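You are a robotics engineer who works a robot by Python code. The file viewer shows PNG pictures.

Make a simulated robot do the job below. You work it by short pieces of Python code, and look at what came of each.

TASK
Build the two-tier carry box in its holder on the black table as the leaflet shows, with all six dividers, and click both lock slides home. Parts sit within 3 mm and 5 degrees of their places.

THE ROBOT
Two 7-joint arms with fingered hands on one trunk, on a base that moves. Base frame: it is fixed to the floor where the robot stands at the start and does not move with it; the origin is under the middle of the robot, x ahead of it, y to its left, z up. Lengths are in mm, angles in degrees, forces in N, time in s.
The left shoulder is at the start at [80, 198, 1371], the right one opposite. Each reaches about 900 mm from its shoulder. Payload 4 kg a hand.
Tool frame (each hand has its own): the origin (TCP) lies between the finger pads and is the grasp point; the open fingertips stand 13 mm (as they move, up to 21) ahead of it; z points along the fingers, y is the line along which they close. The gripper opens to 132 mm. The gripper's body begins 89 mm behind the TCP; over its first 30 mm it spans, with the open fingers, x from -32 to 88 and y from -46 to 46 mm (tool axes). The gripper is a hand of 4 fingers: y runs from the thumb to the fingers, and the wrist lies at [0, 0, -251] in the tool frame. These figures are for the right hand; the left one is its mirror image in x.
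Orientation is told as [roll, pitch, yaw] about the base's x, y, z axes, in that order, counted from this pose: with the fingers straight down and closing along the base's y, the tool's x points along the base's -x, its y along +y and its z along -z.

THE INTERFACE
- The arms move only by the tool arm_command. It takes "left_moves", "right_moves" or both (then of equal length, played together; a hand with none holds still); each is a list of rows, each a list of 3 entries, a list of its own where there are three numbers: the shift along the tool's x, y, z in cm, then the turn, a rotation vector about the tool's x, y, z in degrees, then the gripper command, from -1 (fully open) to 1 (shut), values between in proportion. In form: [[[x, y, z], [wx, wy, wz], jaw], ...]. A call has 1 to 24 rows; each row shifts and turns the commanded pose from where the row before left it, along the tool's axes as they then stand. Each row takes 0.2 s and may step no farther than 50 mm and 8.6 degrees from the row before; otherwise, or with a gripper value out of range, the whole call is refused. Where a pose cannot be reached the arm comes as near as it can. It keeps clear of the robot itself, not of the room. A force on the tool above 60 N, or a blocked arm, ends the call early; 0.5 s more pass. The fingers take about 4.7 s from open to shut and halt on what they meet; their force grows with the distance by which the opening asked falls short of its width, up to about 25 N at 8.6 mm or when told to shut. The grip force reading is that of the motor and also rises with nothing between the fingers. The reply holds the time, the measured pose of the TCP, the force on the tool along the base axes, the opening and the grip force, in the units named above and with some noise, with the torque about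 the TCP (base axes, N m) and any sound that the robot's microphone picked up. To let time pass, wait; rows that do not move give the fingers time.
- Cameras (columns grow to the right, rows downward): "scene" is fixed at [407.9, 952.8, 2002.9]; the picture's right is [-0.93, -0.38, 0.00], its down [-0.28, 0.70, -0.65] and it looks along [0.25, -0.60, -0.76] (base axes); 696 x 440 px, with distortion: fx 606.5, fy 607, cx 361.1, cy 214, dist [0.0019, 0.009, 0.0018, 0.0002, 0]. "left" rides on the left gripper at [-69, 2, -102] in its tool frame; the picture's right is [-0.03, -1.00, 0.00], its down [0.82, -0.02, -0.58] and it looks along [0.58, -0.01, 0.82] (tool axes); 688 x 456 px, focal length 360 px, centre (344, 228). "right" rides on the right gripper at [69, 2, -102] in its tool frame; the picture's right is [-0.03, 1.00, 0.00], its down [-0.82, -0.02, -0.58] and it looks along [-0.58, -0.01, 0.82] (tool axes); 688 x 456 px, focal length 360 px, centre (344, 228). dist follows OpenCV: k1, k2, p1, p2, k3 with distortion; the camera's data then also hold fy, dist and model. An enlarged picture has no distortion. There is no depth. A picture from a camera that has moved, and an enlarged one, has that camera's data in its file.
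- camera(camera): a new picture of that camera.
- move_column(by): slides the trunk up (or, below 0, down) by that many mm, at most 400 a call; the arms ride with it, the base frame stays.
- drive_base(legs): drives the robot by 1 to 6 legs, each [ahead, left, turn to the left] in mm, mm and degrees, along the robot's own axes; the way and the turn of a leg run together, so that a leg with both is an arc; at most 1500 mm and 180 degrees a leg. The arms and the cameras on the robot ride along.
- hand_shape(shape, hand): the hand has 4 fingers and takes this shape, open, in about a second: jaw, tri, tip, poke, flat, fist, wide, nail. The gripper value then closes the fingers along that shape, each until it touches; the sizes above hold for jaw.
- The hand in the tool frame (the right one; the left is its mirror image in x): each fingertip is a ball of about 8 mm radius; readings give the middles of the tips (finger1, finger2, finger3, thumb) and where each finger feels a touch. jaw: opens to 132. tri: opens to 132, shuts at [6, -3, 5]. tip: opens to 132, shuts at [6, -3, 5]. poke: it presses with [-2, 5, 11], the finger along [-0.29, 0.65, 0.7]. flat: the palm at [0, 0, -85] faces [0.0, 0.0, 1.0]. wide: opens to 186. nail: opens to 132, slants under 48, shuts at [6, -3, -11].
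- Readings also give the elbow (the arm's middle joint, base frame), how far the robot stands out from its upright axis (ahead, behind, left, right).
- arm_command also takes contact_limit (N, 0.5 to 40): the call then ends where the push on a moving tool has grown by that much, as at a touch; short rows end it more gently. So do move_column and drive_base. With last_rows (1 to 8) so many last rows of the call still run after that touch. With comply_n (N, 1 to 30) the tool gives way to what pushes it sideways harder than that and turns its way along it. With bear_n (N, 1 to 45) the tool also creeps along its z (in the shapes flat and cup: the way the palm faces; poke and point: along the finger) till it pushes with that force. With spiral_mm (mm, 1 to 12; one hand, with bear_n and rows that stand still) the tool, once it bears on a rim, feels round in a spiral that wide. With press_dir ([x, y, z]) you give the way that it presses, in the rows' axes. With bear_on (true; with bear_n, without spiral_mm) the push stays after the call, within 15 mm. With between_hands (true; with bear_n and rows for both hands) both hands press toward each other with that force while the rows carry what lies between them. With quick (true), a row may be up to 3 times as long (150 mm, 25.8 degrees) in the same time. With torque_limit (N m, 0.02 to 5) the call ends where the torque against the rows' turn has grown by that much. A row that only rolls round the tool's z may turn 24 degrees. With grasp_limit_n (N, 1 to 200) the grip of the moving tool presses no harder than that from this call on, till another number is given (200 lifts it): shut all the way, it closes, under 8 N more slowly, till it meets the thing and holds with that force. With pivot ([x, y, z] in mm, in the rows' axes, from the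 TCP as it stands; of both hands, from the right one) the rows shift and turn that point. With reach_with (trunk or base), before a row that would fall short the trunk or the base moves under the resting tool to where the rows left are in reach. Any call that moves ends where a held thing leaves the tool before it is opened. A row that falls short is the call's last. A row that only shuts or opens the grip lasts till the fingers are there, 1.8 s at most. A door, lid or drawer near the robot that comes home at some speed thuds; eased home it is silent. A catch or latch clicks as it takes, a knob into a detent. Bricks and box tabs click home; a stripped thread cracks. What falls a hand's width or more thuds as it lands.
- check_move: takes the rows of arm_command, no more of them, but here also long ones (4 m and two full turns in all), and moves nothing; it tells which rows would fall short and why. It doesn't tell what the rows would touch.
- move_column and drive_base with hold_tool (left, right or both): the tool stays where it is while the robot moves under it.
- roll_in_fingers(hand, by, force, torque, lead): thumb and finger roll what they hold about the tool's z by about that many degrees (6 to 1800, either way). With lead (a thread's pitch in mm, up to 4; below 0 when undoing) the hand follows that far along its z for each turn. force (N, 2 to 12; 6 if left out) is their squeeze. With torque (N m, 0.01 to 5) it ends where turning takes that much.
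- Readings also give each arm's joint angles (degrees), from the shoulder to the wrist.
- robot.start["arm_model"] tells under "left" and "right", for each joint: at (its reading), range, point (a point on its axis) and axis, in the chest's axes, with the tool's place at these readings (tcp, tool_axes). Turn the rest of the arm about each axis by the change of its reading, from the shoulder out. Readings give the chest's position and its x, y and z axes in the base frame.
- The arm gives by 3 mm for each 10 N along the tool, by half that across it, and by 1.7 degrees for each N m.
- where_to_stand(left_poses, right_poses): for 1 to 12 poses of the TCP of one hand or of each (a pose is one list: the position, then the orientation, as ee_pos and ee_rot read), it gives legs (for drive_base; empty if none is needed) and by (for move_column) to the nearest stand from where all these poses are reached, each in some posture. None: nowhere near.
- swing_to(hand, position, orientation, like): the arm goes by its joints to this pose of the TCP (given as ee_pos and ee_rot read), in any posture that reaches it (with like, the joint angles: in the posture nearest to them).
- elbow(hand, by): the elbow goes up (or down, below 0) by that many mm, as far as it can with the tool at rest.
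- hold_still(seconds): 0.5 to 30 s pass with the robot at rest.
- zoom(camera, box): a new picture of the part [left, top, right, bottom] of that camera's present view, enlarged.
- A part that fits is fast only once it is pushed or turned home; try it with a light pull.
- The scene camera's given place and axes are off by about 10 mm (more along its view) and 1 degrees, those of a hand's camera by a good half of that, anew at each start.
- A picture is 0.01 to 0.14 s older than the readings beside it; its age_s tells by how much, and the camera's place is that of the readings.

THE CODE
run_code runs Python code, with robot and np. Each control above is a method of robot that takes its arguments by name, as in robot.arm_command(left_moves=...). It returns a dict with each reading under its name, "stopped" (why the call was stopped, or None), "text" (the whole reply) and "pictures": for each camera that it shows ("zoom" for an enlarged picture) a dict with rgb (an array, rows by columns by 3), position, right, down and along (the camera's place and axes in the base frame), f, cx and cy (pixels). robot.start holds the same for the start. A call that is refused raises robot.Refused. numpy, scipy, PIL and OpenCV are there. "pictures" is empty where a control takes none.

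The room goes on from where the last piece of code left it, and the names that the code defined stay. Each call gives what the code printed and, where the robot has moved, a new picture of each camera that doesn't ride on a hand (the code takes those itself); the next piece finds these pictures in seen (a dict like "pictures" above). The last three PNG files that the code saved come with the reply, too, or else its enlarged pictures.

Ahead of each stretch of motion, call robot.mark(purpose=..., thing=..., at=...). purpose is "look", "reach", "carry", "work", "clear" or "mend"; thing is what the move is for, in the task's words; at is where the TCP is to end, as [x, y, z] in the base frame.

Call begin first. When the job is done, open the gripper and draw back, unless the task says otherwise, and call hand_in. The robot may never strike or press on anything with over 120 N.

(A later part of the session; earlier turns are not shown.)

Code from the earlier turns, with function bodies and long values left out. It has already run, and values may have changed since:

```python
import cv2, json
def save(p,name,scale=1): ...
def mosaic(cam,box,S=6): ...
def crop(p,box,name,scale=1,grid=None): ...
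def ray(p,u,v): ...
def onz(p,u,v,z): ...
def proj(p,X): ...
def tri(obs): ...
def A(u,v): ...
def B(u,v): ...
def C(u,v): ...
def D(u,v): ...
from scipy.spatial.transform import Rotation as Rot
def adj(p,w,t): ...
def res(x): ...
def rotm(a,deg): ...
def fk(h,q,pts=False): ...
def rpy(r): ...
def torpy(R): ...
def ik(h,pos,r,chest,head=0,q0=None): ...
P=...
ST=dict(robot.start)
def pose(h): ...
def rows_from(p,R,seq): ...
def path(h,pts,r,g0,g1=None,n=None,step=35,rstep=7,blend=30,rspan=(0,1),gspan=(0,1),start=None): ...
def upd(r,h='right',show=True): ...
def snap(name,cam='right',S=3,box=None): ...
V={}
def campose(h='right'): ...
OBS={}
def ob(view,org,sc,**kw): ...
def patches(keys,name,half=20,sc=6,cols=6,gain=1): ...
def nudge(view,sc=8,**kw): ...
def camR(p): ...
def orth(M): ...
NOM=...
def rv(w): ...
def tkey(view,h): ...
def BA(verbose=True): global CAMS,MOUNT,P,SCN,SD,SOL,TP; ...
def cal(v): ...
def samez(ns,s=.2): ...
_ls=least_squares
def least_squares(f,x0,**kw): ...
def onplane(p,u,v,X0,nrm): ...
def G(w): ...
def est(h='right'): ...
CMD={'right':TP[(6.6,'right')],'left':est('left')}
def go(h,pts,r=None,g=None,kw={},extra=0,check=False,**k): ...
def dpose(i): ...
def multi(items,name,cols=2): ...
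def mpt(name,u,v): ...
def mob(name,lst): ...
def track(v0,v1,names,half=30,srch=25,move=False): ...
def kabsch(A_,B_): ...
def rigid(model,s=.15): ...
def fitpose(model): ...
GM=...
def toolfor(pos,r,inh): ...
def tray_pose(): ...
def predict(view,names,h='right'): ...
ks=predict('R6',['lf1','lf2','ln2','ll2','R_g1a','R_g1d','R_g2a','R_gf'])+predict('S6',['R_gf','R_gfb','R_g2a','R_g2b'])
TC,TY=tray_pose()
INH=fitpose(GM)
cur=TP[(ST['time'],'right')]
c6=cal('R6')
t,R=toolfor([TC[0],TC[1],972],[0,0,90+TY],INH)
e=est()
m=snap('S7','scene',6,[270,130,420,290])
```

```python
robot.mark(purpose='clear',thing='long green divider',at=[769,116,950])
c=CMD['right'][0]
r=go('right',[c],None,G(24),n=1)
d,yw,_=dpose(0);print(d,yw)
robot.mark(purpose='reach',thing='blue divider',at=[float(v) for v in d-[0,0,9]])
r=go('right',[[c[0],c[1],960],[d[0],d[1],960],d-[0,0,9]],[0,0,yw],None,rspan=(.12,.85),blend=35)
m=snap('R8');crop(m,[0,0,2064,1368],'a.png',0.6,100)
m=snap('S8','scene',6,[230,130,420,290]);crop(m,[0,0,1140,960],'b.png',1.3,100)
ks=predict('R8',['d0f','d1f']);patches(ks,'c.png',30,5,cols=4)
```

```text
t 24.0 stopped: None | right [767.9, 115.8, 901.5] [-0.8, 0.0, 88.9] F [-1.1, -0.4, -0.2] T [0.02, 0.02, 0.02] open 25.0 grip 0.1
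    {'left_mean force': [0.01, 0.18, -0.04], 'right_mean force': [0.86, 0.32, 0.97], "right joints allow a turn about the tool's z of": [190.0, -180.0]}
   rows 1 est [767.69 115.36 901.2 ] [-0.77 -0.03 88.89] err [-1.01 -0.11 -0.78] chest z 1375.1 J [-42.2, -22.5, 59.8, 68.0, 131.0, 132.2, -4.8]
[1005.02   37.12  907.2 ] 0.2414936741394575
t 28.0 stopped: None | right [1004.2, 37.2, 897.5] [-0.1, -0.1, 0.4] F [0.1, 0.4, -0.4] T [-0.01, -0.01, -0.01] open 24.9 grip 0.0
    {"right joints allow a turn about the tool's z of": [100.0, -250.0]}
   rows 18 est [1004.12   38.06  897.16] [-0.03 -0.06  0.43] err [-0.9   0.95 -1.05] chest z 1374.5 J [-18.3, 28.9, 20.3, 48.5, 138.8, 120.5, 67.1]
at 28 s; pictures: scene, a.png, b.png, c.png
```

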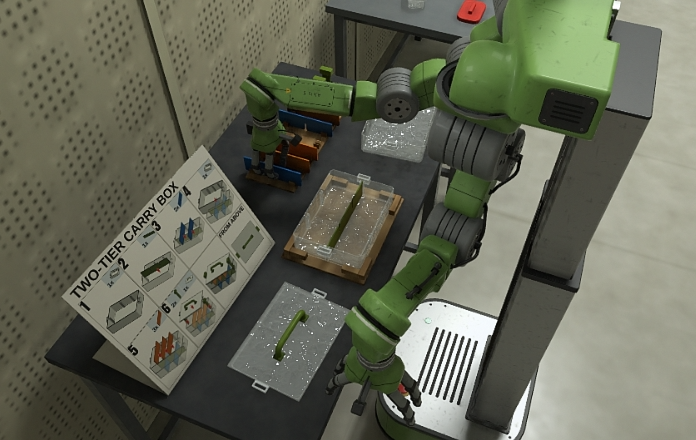

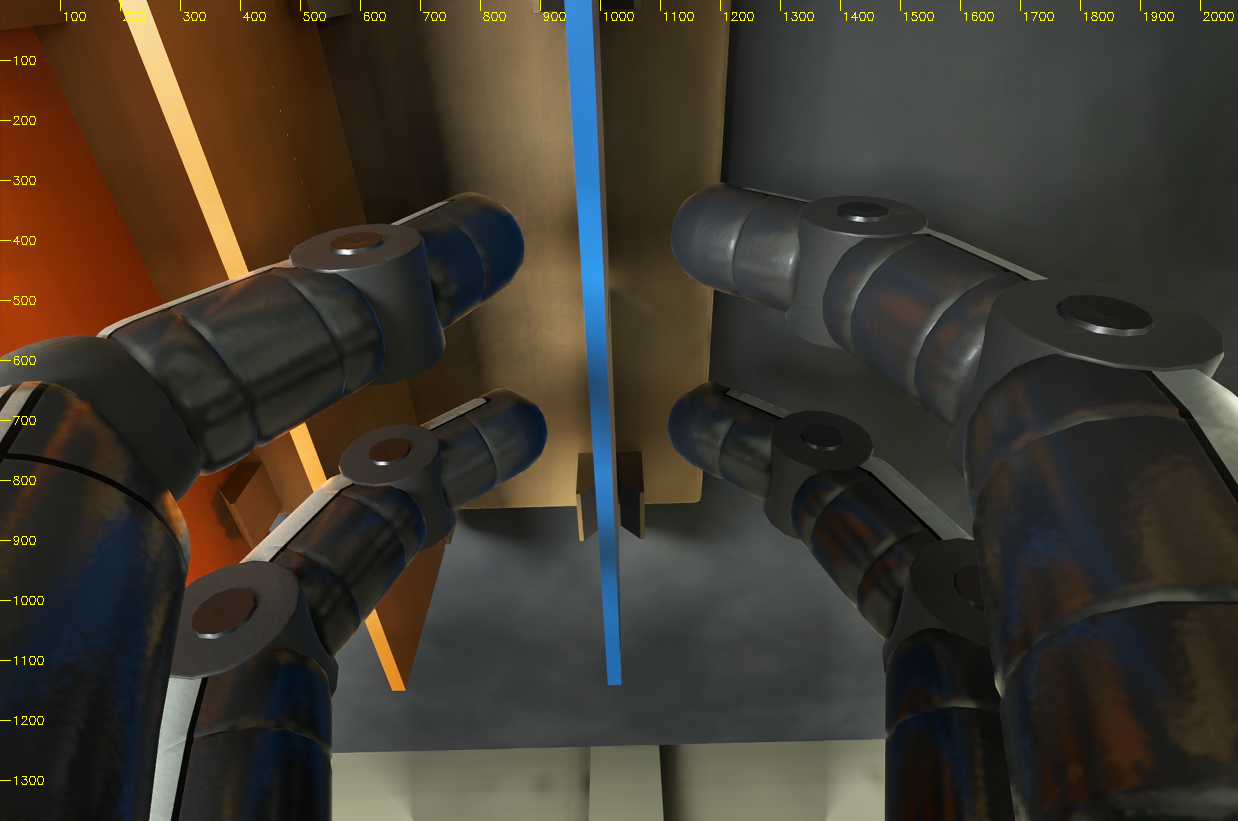

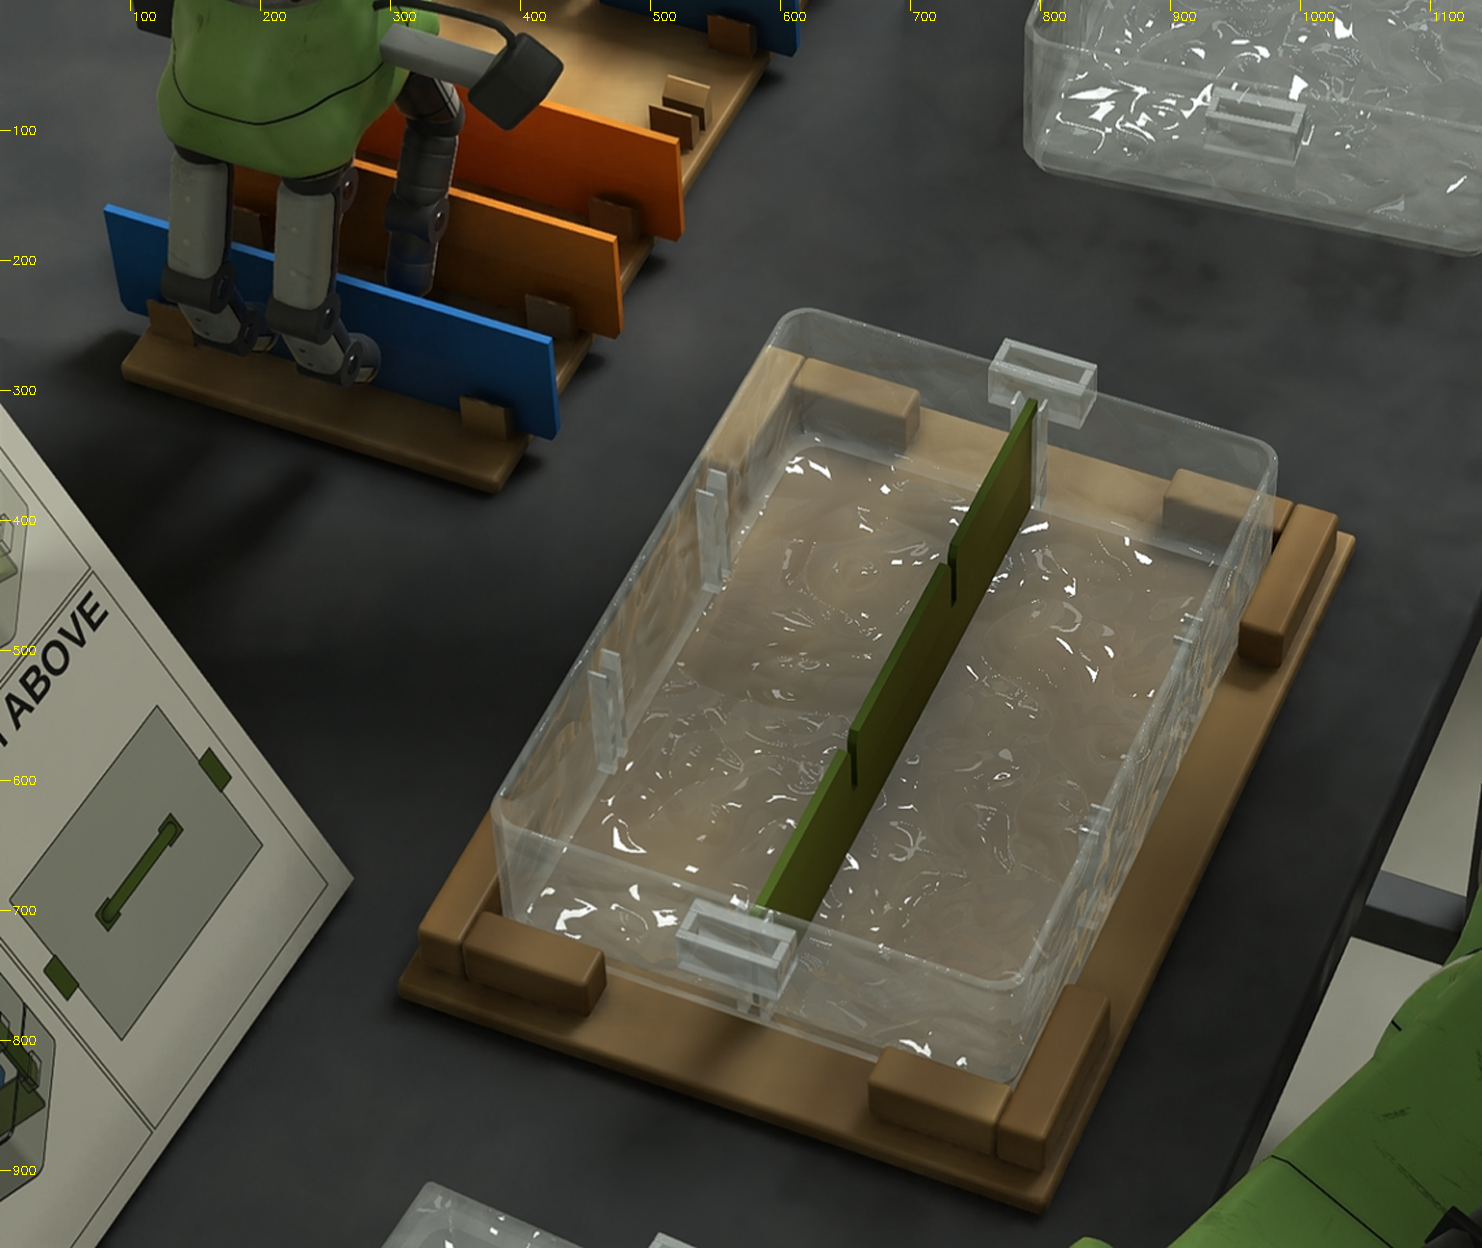

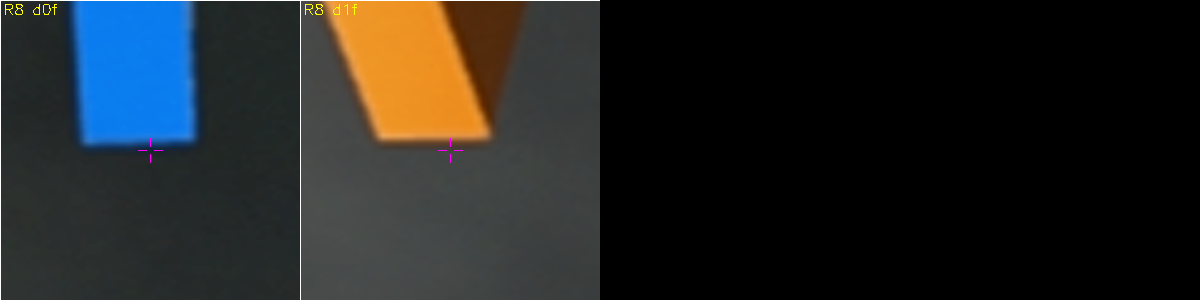

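```python
nudge('R8',5,d0f=(-11,-7),d1f=(-15,-10));BA(False)
cur=TP[(ST['time'],'right')];d,yw,_=dpose(0);print(cur[0],torpy(cur[1]),d,yw)
def sshift(v0,v1,X,half=40):
    out=[]
    for v in (v0,v1):
        uv=proj(cal(v),X);a=cv2.getRectSubPix(V[v]['rgb'],(2*half+21,)*2,tuple(map(float,uv))).astype(np.float32)
        a=np.log(cv2.GaussianBlur(np.minimum(a,190),(0,0),1.)+20);g=np.sqrt(np.sqrt((cv2.Sobel(a,-1,1,0)**2+cv2.Sobel(a,-1,0,1)**2).sum(2)))
        out.append(cv2.resize(g,None,fx=4,fy=4,interpolation=cv2.INTER_CUBIC))
    c=cv2.matchTemplate(out[1],out[0][40:-40,40:-40],cv2.TM_CCOEFF_NORMED);_,mx,_,l=cv2.minMaxLoc(c)
    return onz(cal(v1),*(uv+(np.array(l)-40)/4),X[2])-X,round(mx,2)
TC,TY=tray_pose()
def trayshift(v):
    a=sshift('M0',v,TC+[0,-120,0]);b=sshift('M0',v,TC+[0,120,0]);h=sshift('M0',v,TC+[-95,130,-45]);print('shift R',a,'L',b,'holder',h);return (a[0]+b[0])/2
dT=trayshift('S8');print(TC,TY)
CMD['right']=cur
r=go('right',[d+[-.5,0,-9.5]],[0,0,yw],1,n=1)
if r['right_finger_force']<20: r=go('right',[CMD['right'][0]],None,1,n=1)
snap('R9')
robot.mark(purpose='carry',thing='blue divider',at=[770,156.6,902])
c=CMD['right'][0];tg=TC+dT+[0,40,0]
r=go('right',[[c[0],c[1],985],[tg[0]-.5,tg[1],985],[tg[0]-.5,tg[1],965]],[0,0,TY],blend=30)
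m=snap('R10');crop(m,[0,0,2064,1368],'a.png',0.6,100)
m=snap('S10','scene',6,[270,130,420,290]);crop(m,[0,0,900,960],'b.png',1.3,100)
```

```text
cost 34.4 rms 0.26 bad []
[1004.25   38.3   897.25] [-0.04 -0.06  0.44] [1004.91   37.12  907.24] 0.24866591934774543
shift R (array([-0.97, -0.09,  0.  ]), 0.9) L (array([-0.88, -0.1 ,  0.  ]), 0.77) holder (array([-0.17,  0.18,  0.  ]), 0.93)
[770.44 116.61 911.43] 0.051055594793496084
t 28.7 stopped: None | right [1004.4, 37.6, 898.3] [0.0, -0.2, 0.5] F [-0.2, 0.5, -0.8] T [0.02, -0.04, 0.01] open 13.7 grip 0.0
    {"right joints allow a turn about the tool's z of": [100.0, -250.0]}
   rows 1 est [1004.49   37.26  897.91] [ 0.01 -0.15  0.45] err [0.09 0.15 0.17] chest z 1374.5 J [-18.1, 28.8, 20.4, 48.5, 138.9, 120.5, 66.9]
t 29.4 stopped: None | right [1004.8, 37.3, 899.2] [0.0, -0.2, 0.4] F [0.8, 0.1, 0.8] T [-0.02, -0.04, 0.01] open 0.8 grip 17.6
    {'left_mean force': [0.06, 0.03, -0.15], 'right_mean force': [0.05, 0.06, 0.14], 'right_touch': [[17.7, 0.6, 6.0], [-17.9, 1.1, 5.7], [-17.5, -2.2, 6.1], [18.0, -2.4, 5.2]], "right joints allow a turn about the tool's z of": [100.0, -250.0]}
   rows 1 est [1004.84   37.91  898.95] [ 0.03 -0.14  0.41] err [0.43 0.79 1.21] chest z 1374.5 J [-18.1, 28.9, 20.4, 48.5, 138.8, 120.6, 66.9]
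t 32.3 stopped: None | right [769.3, 155.7, 966.5] [0.3, 0.3, -0.1] F [0.2, 0.2, -0.7] T [0.03, 0.02, 0.0] open 1.4 grip 25.2
    {'right_touch': [[17.6, 1.6, 4.8], [-17.6, 0.9, 4.3], [-17.8, -1.5, 4.0], [17.9, -3.0, 3.8]], "right joints allow a turn about the tool's z of": [110.0, -260.0]}
   rows 11 est [769.24 155.01 966.29] [ 0.3   0.24 -0.1 ] err [ 0.23 -1.5   1.29] chest z 1375.3 J [-45.6, -9.2, 51.6, 75.1, 108.8, 161.1, 64.7]
at 32 s; pictures: scene, a.png, b.png
```

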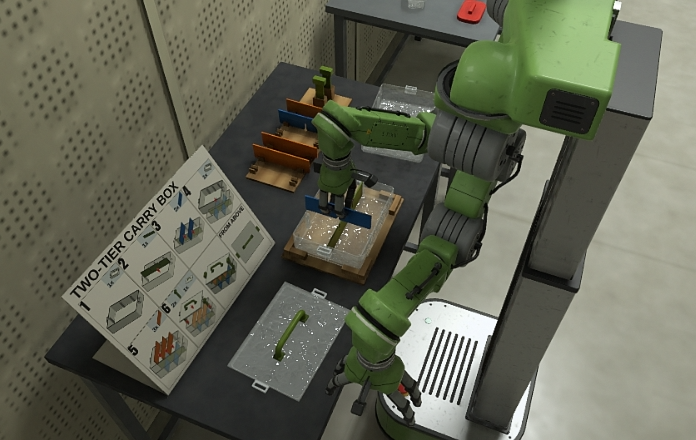

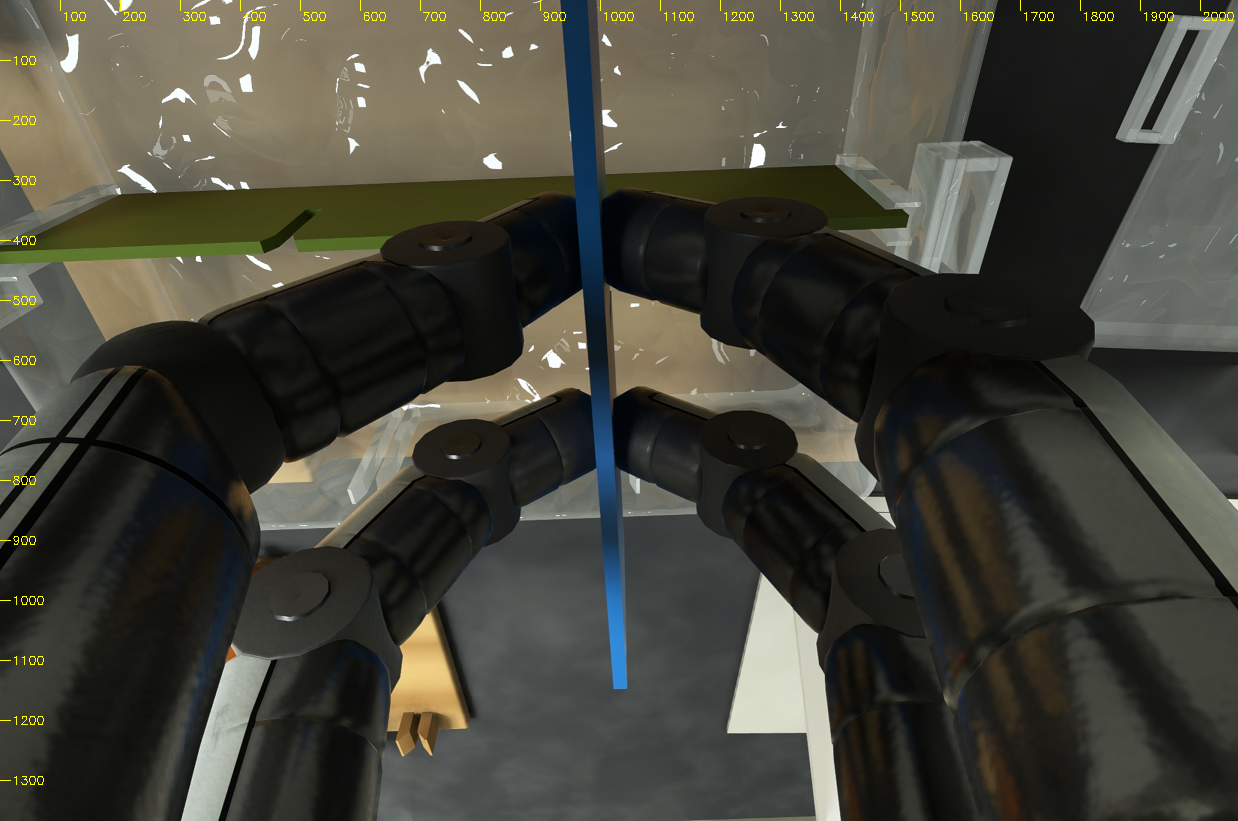

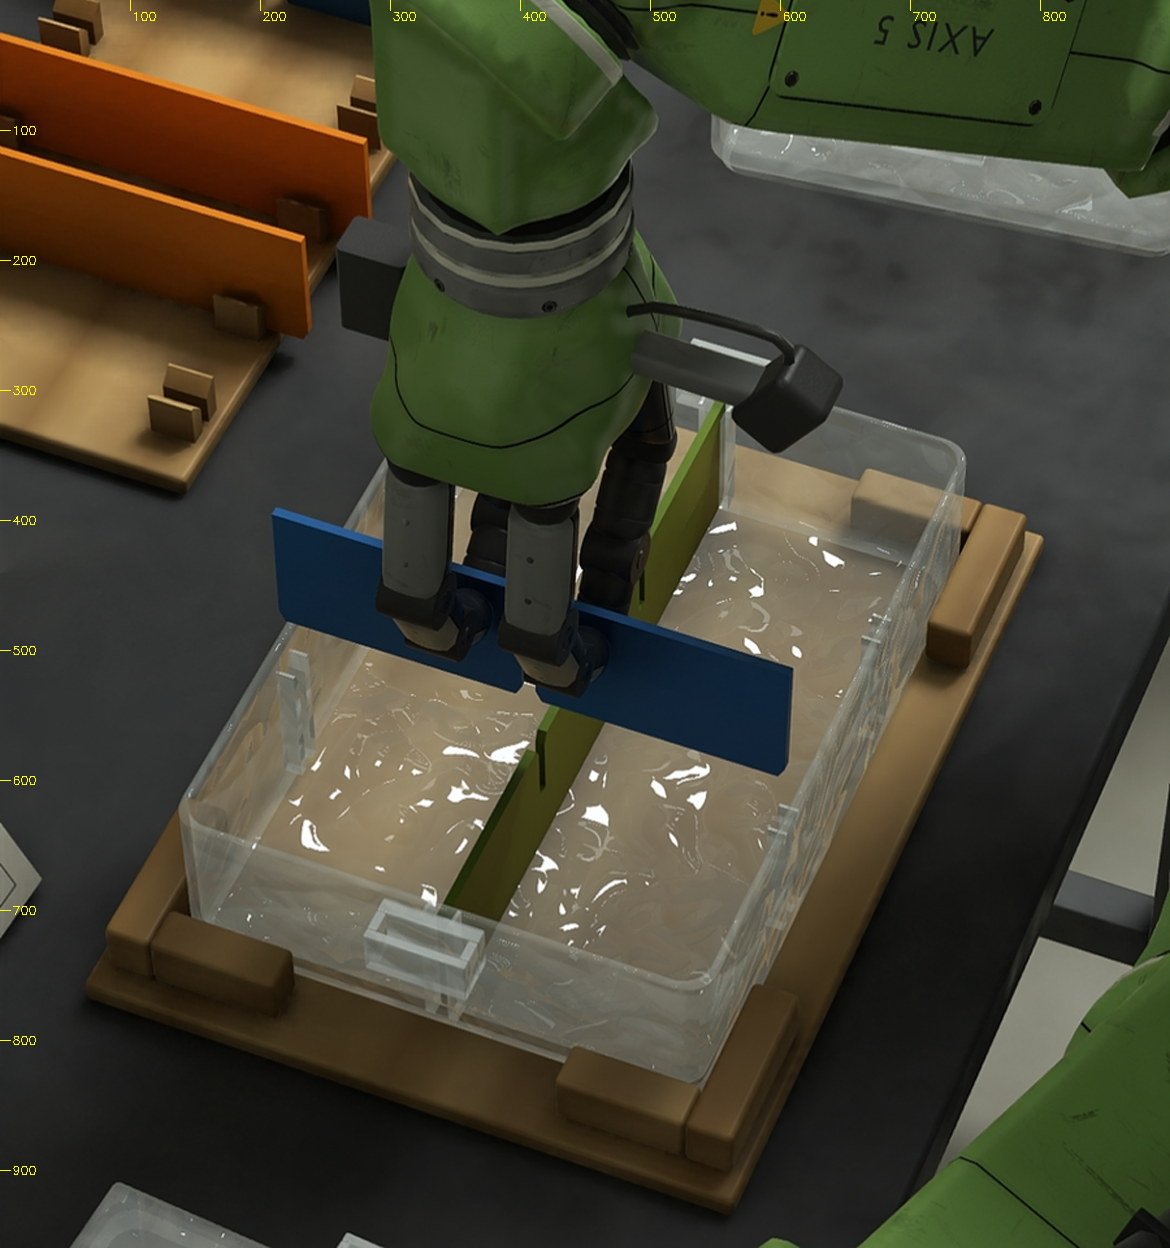

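```python
from scipy.ndimage import map_coordinates
def readposes(v,h):
    p=V[v];ms=[(np.array(p['st'][h+'_ee_pos']),rpy(p['st'][h+'_ee_rot']))]
    if p['cam']==h:
        Rt=orth(camR(p))@NOM[h][1].T;ms.append((p['position']-Rt@NOM[h][0],Rt))
    return ms
def mkcam(v,t,R):
    p=V[v];return dict(position=t,right=R[:,0],down=R[:,1],along=R[:,2],f=p['f'],cx=p['cx']-.5,cy=p['cy']-.5,rgb=p['rgb'])
def localfit(hv,inh0,inhsig,segs,pts,h='right',srch=(10,6,3,3),draw=None):
    # segs: (view,frame,a,b,nsamp); pts: (view,frame,X,uv); frame: 'o' object in hand,'t' tool,'w' world
    ms=readposes(hv,h);t0_=np.mean([m[0] for m in ms],0);R0_=orth(sum(m[1] for m in ms))
    def st(x):
        T=(t0_+x[3:6],rv(x[:3])@R0_);I=(inh0[0]+x[9:12],rv(x[6:9])@inh0[1])
        return T,I,{'w':(np.zeros(3),np.eye(3)),'t':T,'o':(T[0]+T[1]@I[0],T[1]@I[1])}
    cc={v:cal(v) for v in {s[0] for s in segs}|{p[0] for p in pts}}
    def pr(v,fr,X,T,F):
        c=mkcam(v,T[0]+T[1]@MOUNT[h][0],T[1]@MOUNT[h][1]) if V[v]['cam']==h else cc[v]
        return proj(c,np.array(X,float)@F[fr][1].T+F[fr][0])
    IM={v:cv2.GaussianBlur(V[v]['rgb'].astype(np.float32),(0,0),.8) for v in {s[0] for s in segs}}
    x=np.zeros(12)
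    for sr in srch:
        T,I,F=st(x);E=[]
        for v,fr,a,b,n in segs:
            X=np.linspace(a,b,n);uv=pr(v,fr,X,T,F);d=uv[-1]-uv[0];d/=np.linalg.norm(d);nn=np.array([-d[1],d[0]])
            o=np.arange(-sr,sr+.01,.25);S_=uv[:,None]+o[None,:,None]*nn
            prof=np.stack([map_coordinates(IM[v][...,c],[S_[...,1],S_[...,0]],order=1,mode='nearest') for c in range(3)],-1)
            g=np.linalg.norm(np.gradient(prof,axis=1),axis=2);g=cv2.GaussianBlur(g,(9,1),2)*np.exp(-(o/sr)**2*.7)
            E.append((v,fr,X,uv+o[g.argmax(1)][:,None]*nn,nn,.7*np.sqrt(n)))
        def f(x):
            T,I,F=st(x);r=[x[:3]/.065,x[3:6]/.75,x[6:]/inhsig]
            for v,fr,X,uv,nn,s in E:
                e=(pr(v,fr,X,T,F)-uv)@nn;r.append(e/np.sqrt(np.sqrt(1+(e/(.3*sr))**2))/s)
            for v,fr,X,uv in pts: r.append((pr(v,fr,X,T,F)-uv)/1.)
            return np.concatenate(r)
        s=_ls(f,x,method='lm');x=s.x
    T,I,F=st(x)
    print('edge res',[ (round(float(np.median(e)),1),round(float(e.std()),1)) for e in [(pr(v,fr,X,T,F)-uv)@nn for v,fr,X,uv,nn,_ in E]])
    print('pt res',[(pr(v,fr,X,T,F)-uv).round(1).tolist() for v,fr,X,uv in pts])
    print('tool',T[0],torpy(T[1]),'d',x[:6],'| inh',I[0],np.degrees(Rot.from_matrix(I[1]).as_rotvec()),'| obj',F['o'][0],torpy(F['o'][1]))
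    if draw:
        for v,name in draw.items():
            sc=1.5 if V[v]['cam']=='scene' else .7
            im=cv2.resize(V[v]['rgb'],None,fx=sc,fy=sc,interpolation=cv2.INTER_CUBIC)
            for vv,fr,X,uv,nn,_ in E:
                if vv==v:
                    for q in pr(v,fr,X,T,F): cv2.circle(im,tuple(int(round((c+.5)*sc-.5)) for c in q),1,(255,0,255),-1)
            save(im,name)
    return T,I
def divsegs(hv,sv,H=48):
    return [(sv,'o',[-79,-1.5,0],[-52,-1.5,0],12),(sv,'o',[45,-1.5,0],[79,-1.5,0],12),(sv,'o',[-75,1.5,H],[-50,1.5,H],12),(sv,'o',[30,1.5,H],[75,1.5,H],12),
            (sv,'o',[-81,1.5,3],[-81,1.5,41],12),(sv,'o',[81,-1.5,3],[81,-1.5,41],12),
            (hv,'o',[48,-1.5,0],[30,-1.5,0],12),(hv,'o',[-45,-1.5,0],[-79,-1.5,0],12),(hv,'o',[-70,1.5,0],[-80,1.5,0],6),(hv,'o',[-81,-1,0],[-81,1,0],4)]
dT=trayshift('S8')
ks=predict('R10',['ll1','ll2','lf1'])+predict('S10',['R_s1','R_s2']);patches(ks,'c.png',30,5,cols=5)
LO={k:OBS.pop(k) for k in ks}
I0=(np.array([0,-1,-9.]),rv([-.9,0,-.7]));ISIG=np.array([1.5,.5,1,1.5,1,1.5])
T,I=localfit('R10',I0,ISIG,divsegs('R10','S10'),[],draw={'S10':'b.png'})
```

```text
shift R (array([-0.97, -0.09,  0.  ]), 0.9) L (array([-0.88, -0.1 ,  0.  ]), 0.77) holder (array([-0.17,  0.18,  0.  ]), 0.93)
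edge res [(-1.8, 0.3), (0.5, 0.3), (2.5, 0.1), (-0.0, 0.3), (-0.7, 0.7), (-0.2, 0.6), (0.2, 0.3), (-1.3, 0.1), (0.6, 0.2), (0.2, 0.3)]
pt res []
tool [770.02 154.74 966.78] [ 0.3   0.24 -0.09] d [-0.    0.    0.01  0.78 -0.27  0.48] | inh [-1.34 -0.87 -8.6 ] [ 1.23  0.31 -0.49] | obj [771.4  153.82 975.37] [-0.93  0.55  0.4 ]
at 32 s; pictures: c.png, b.png
```

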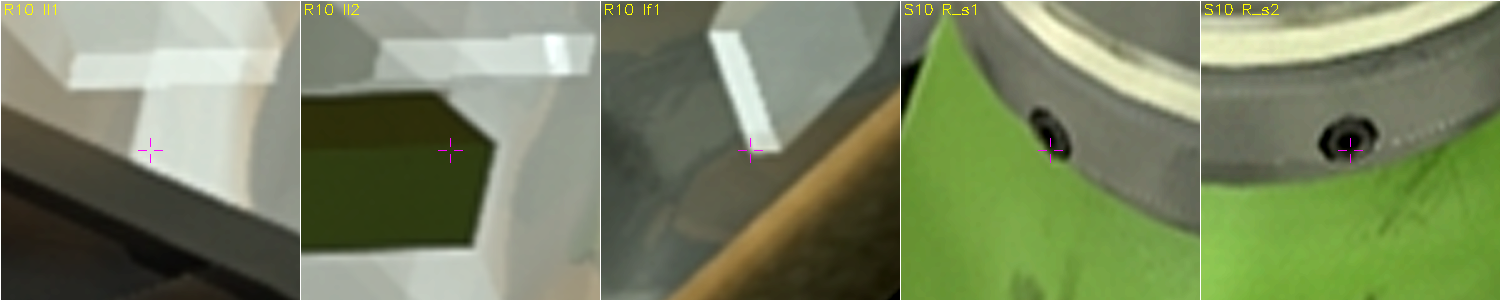

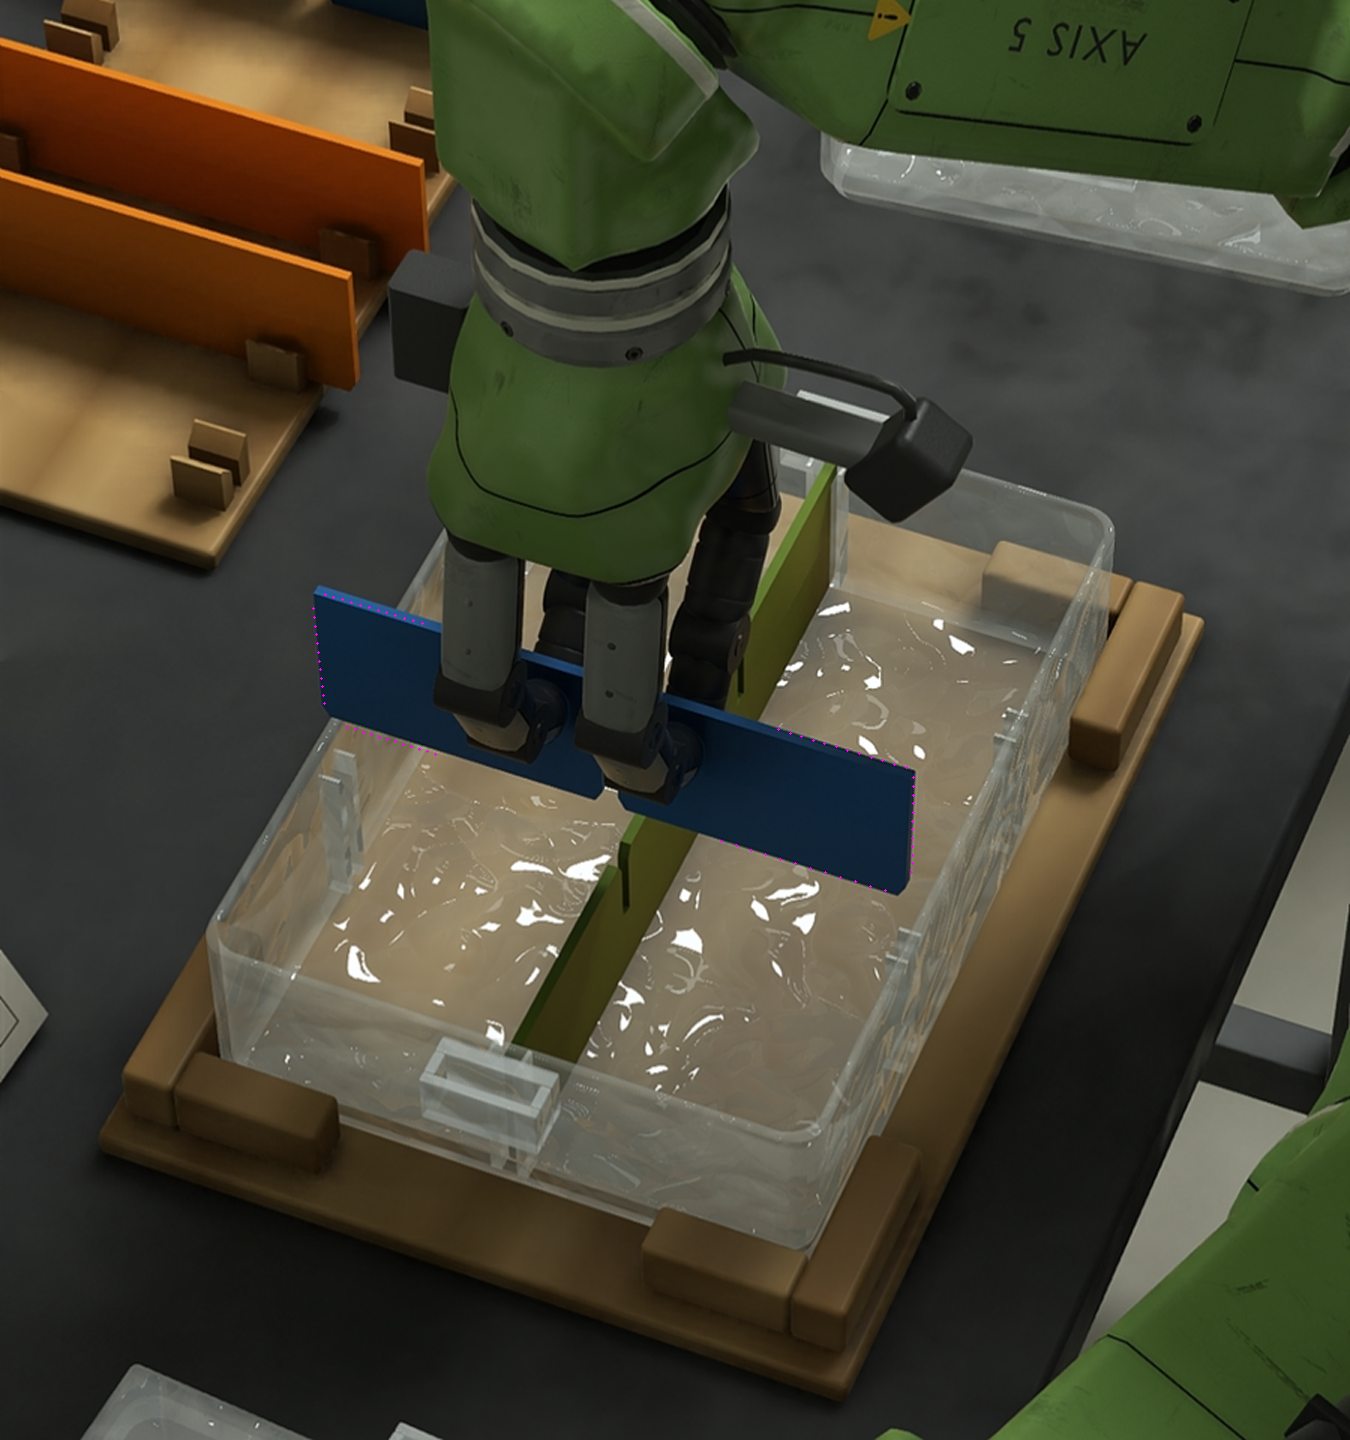

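```python
def lpts(sc,**kw):
    out=[]
    for (v,n),uv in LO.items():
        if n in kw: out.append((v,'t' if n[1]=='_' else 'w',P[n] if n[1]=='_' else WP(n),uv+np.array(kw[n])/sc))
    return out
def WP(n): return P[n]+(dT if n[0]=='l' else 0)
pts=lpts(5,ll1=(25,-80),ll2=(35,-92),lf1=(-6,-58),R_s1=(0,-15),R_s2=(0,-10))
def divsegs(hv,sv,H=48):
    return [(sv,'o',[-79,-1.5,0],[-62,-1.5,0],12),(sv,'o',[45,-1.5,0],[79,-1.5,0],12),(sv,'o',[-72,1.5,H],[-45,1.5,H],12),(sv,'o',[30,1.5,H],[75,1.5,H],12),
            (sv,'o',[-81,1.5,3],[-81,1.5,41],12),(sv,'o',[81,-1.5,3],[81,-1.5,41],12),
            (hv,'o',[48,-1.5,0],[35,-1.5,0],12),(hv,'o',[-55,-1.5,0],[-79,-1.5,0],12),(hv,'o',[-81,-1,0],[-81,1,0],4)]
T,I=localfit('R10',I0,ISIG,divsegs('R10','S10'),pts,draw={'S10':'b.png'},srch=(12,8,6,4,3))
def overlay(v,T,I,lines,box,name,sc=3,h='right'):
    c=mkcam(v,T[0]+T[1]@MOUNT[h][0],T[1]@MOUNT[h][1]) if V[v]['cam']==h else cal(v)
    x0,y0,x1,y1=box;im=cv2.resize(V[v]['rgb'][y0:y1,x0:x1],None,fx=sc,fy=sc,interpolation=cv2.INTER_CUBIC)
    for a,b in lines:
        X=(np.linspace(a,b,max(2,int(np.linalg.norm(np.array(a)-b)/2)))@I[1].T+I[0])@T[1].T+T[0]
        for q in proj(c,X): cv2.circle(im,tuple(int(round(k)) for k in (q-[x0,y0]+.5)*sc-.5),1,(255,0,255),-1)
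    save(im,name)
DL=[([-81,s,z],[81,s,z]) for s in(-1.5,1.5) for z in (0,48)]+[([x,s,0],[x,s,48]) for s in(-1.5,1.5) for x in(-81,81)]
overlay('R10',T,I,DL,[850,0,1150,1200],'a.png',1.5);overlay('S10',T,I,DL,[190,370,630,620],'b.png',4)
```

```text
edge res [(1.7, 0.1), (0.1, 0.3), (1.0, 0.1), (-0.1, 0.2), (-1.0, 0.4), (-0.1, 0.4), (-0.0, 0.2), (0.2, 0.0), (0.4, 0.6)]
pt res [[0.7, -0.5], [-0.9, 0.9], [0.7, 0.3], [-0.8, -0.2], [-0.9, -1.1]]
tool [770.62 154.48 966.57] [ 0.3   0.13 -0.08] d [-0.   -0.11  0.01  1.37 -0.53  0.28] | inh [-0.64 -0.92 -9.24] [ 0.95  0.01 -0.37] | obj [771.28 153.52 975.8 ] [-0.65  0.14  0.29]
at 32 s; pictures: a.png, b.png
```

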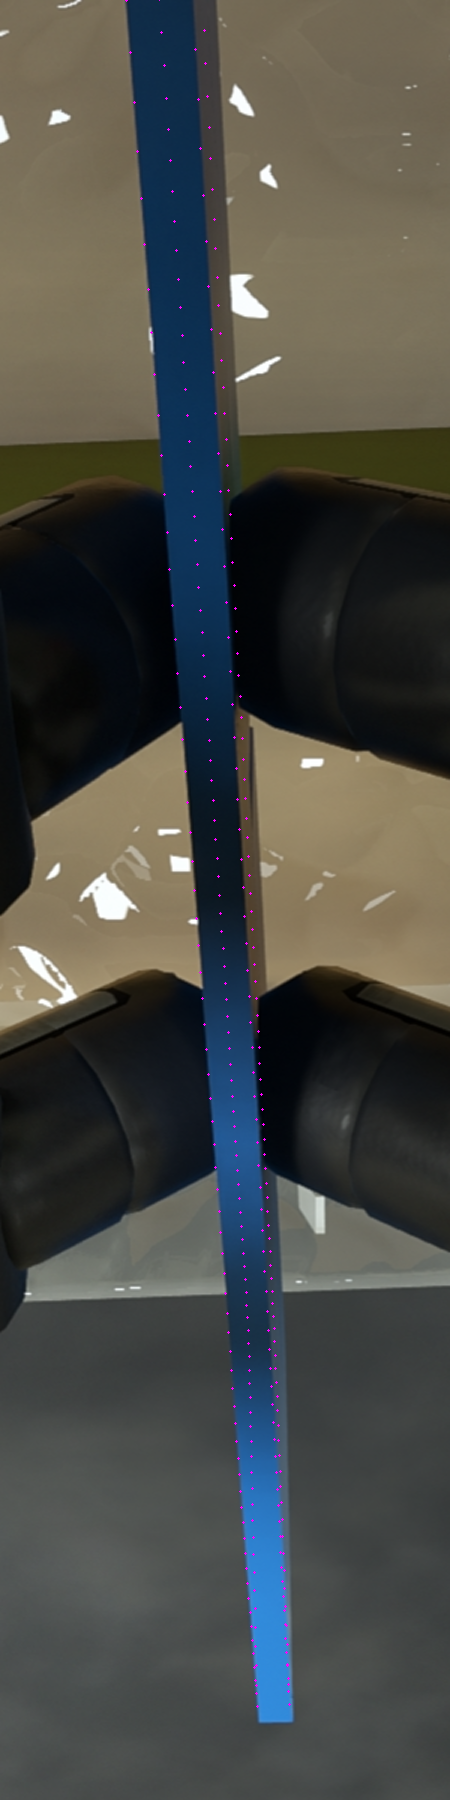

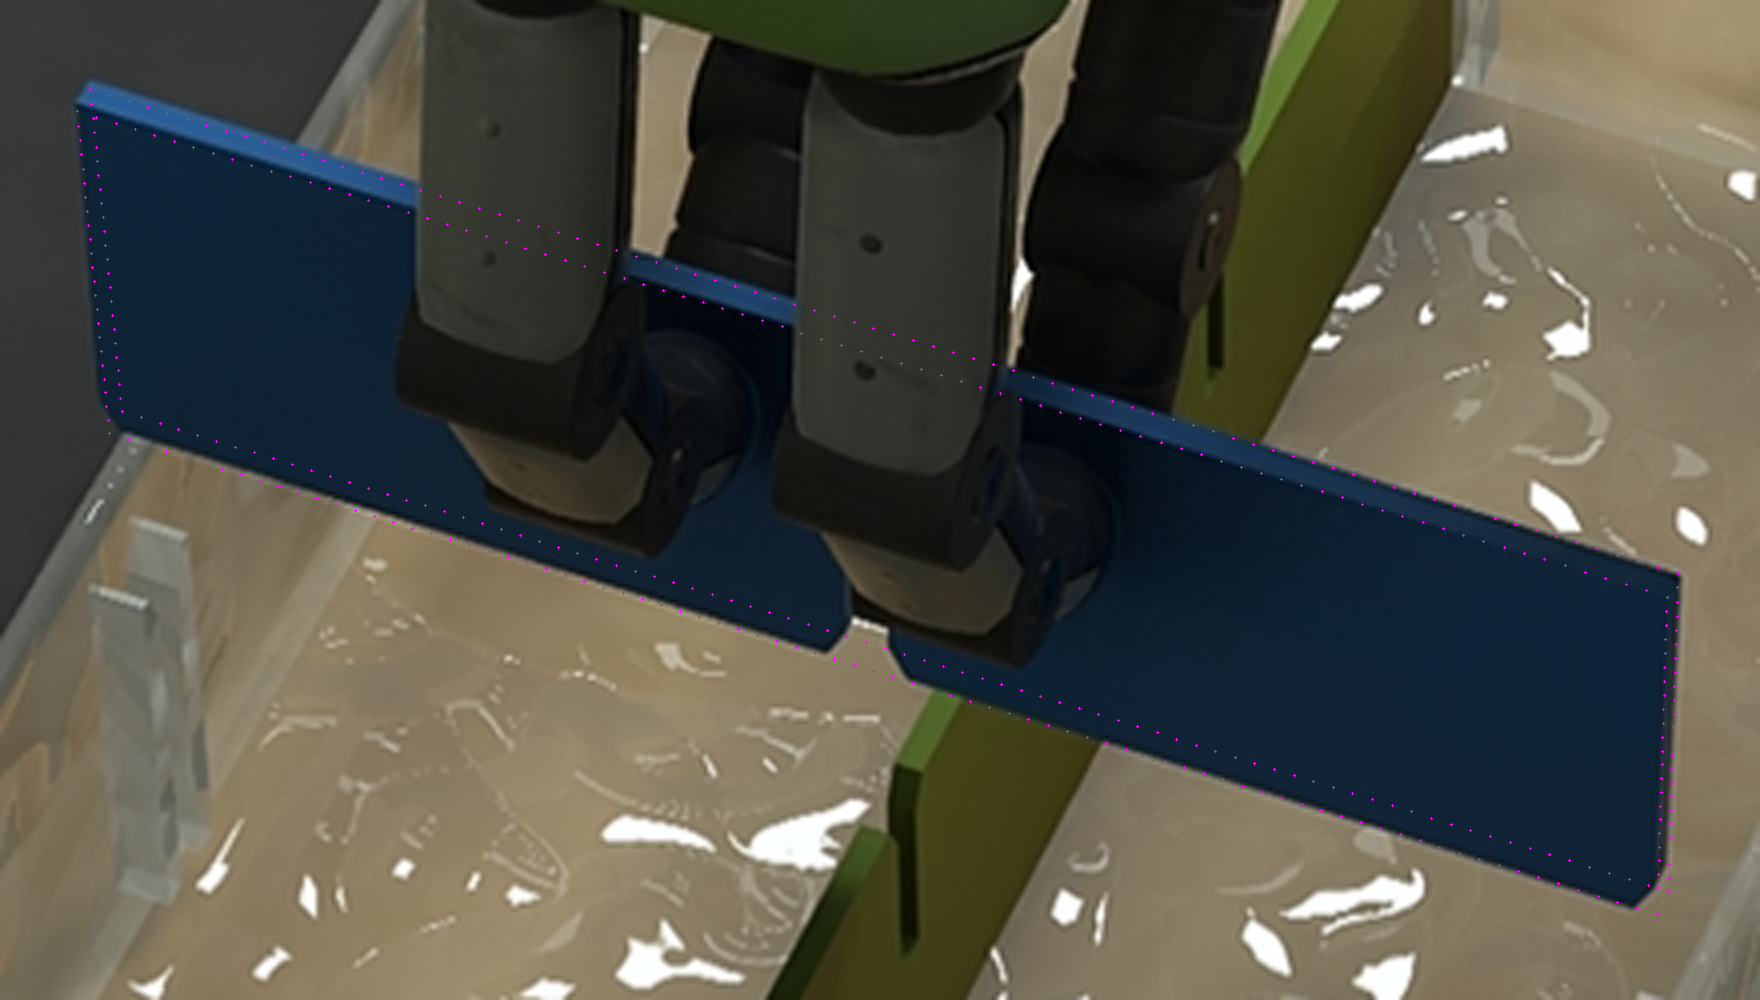

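```python
_ds=divsegs
def divsegs(hv,sv): return _ds(hv,sv,46)
T,I=localfit('R10',(I[0],rv([-.5,0,-.4])),ISIG,divsegs('R10','S10'),pts,srch=(8,6,4,3))
T,I=localfit('R10',I,ISIG,divsegs('R10','S10')+[('R10','o',[45,1.5,46],[20,1.5,46],10)],pts,srch=(8,6,4,3))
DL=[([-81,s,z],[81,s,z]) for s in(-1.5,1.5) for z in (0,46)]+[([x,s,0],[x,s,46]) for s in(-1.5,1.5) for x in(-81,81)]
overlay('R10',T,I,DL,[850,0,1150,1200],'a.png',1.2);overlay('S10',T,I,DL,[190,370,630,620],'b.png',3)
```

```text
edge res [(-0.0, 0.1), (-0.3, 0.4), (-0.3, 0.1), (-0.0, 0.1), (0.0, 0.3), (0.3, 0.2), (0.0, 0.2), (-0.1, 0.0), (-0.2, 0.0)]
pt res [[0.7, -0.3], [-1.0, 1.1], [0.2, 0.7], [-0.9, 0.1], [-1.0, -0.7]]
tool [770.63 154.54 966.44] [ 0.3   0.12 -0.09] d [-0.   -0.11  0.01  1.38 -0.47  0.15] | inh [ -0.3   -0.82 -10.41] [-1.34 -0.5  -0.43] | obj [770.95 153.66 976.84] [ 1.63 -0.39  0.33]
edge res [(-0.0, 0.0), (0.5, 0.1), (-1.3, 0.0), (-0.8, 0.0), (-0.0, 0.1), (0.3, 0.1), (0.0, 0.2), (-0.2, 0.1), (-0.2, 0.1), (-0.2, 0.1)]
pt res [[0.7, -0.3], [-1.0, 1.1], [0.1, 0.8], [-0.9, 0.2], [-1.0, -0.7]]
tool [770.64 154.54 966.41] [ 0.3   0.12 -0.09] d [ 0.   -0.11  0.01  1.4  -0.47  0.12] | inh [ -0.36  -0.85 -10.08] [-0.35 -0.72 -0.45] | obj [771.02 153.63 976.49] [ 0.65 -0.6   0.36]
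at 32 s; pictures: a.png, b.png
```

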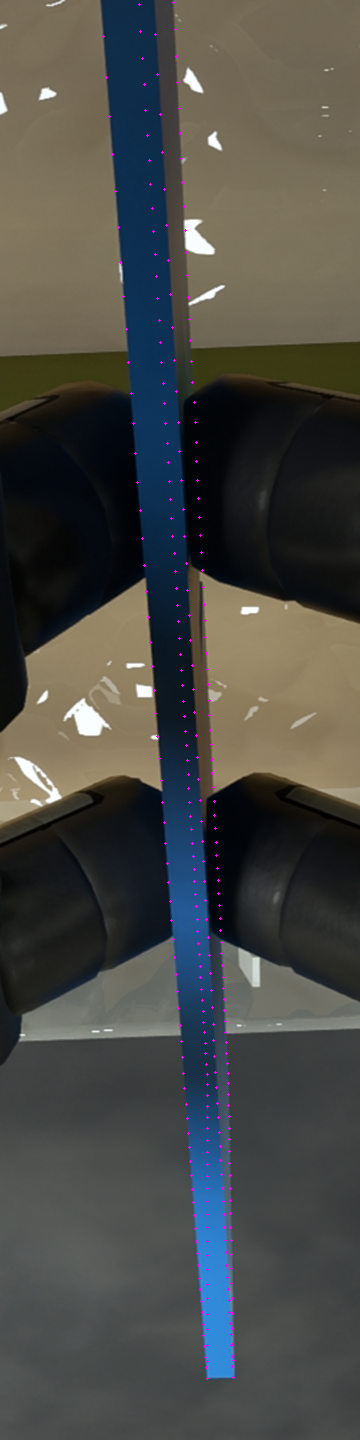

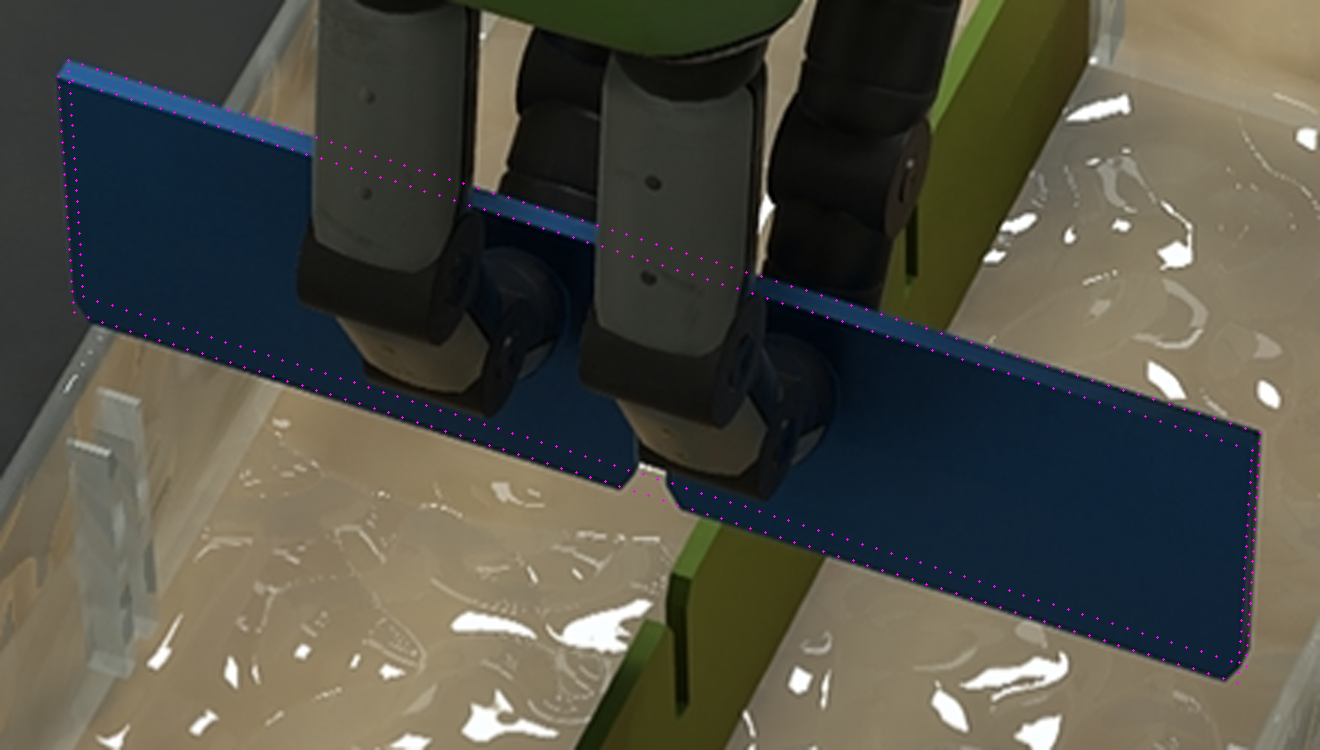

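```python
def divsegs(hv,sv,bot=True): return _ds(hv,sv,46.8)+([(hv,'o',[45,1.5,46.8],[20,1.5,46.8],10)] if bot else [])
T,I=localfit('R10',(I[0],rv([-.5,0,-.4])),ISIG,divsegs('R10','S10'),pts,srch=(8,6,4,3))
def insert(T,I,xy,yaw,ztop,lim=6,pre=4):
    CMD['right']=T
    z=(T[0]+T[1]@I[0])[2]
    t,R=toolfor([xy[0],xy[1],z-pre],[0,0,yaw],I)
    r=go('right',[t,t-[0,0,z-pre-ztop+3]],R,n=15,blend=1,rspan=(0,.08),kw=dict(contact_limit=lim))
    e=est();print('part',e[0]+e[1]@I[0],'wanted',xy,ztop)
    return r
_upd=upd
r=insert(T,I,(TC+dT+[0,40,0])[:2],TY,911)
m=snap('R11');crop(m,[0,0,2064,1368],'a.png',0.6,100)
m=snap('S11','scene',6,[270,130,420,290]);crop(m,[0,0,900,960],'b.png',1.3,100)
```

```text
edge res [(0.0, 0.0), (-0.0, 0.4), (-0.4, 0.1), (-0.3, 0.0), (-0.0, 0.1), (0.5, 0.1), (0.0, 0.1), (-0.1, 0.0), (-0.1, 0.1), (-0.2, 0.1)]
pt res [[0.7, -0.3], [-1.0, 1.0], [0.1, 0.8], [-0.9, 0.2], [-1.0, -0.7]]
tool [770.63 154.54 966.42] [ 0.3   0.12 -0.09] d [-0.   -0.11  0.01  1.39 -0.47  0.13] | inh [ -0.43  -0.83 -10.29] [-0.27 -0.53 -0.44] | obj [771.09 153.66 976.7 ] [ 0.57 -0.41  0.34]
t 35.8 stopped: None | right [767.3, 158.8, 900.8] [-0.2, 0.5, -0.1] F [2.2, -0.5, 5.0] T [-0.04, 0.02, -0.03] open 1.2 grip 25.1
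    {'right_touch': [[18.3, 1.5, 5.0], [-18.0, 1.2, 4.1], [-18.6, -2.2, 4.3], [17.9, -2.1, 4.9]], "right joints allow a turn about the tool's z of": [100.0, -270.0]}
   rows 15 est [766.94 159.36 900.45] [-0.25  0.42 -0.11] err [-2.05  2.06  2.73] chest z 1375.9 J [-46.3, -5.7, 38.4, 76.2, 125.5, 140.9, 82.3]
part [767.45 158.57 910.73] wanted [769.52 156.52] 911
at 36 s; pictures: scene, a.png, b.png
```

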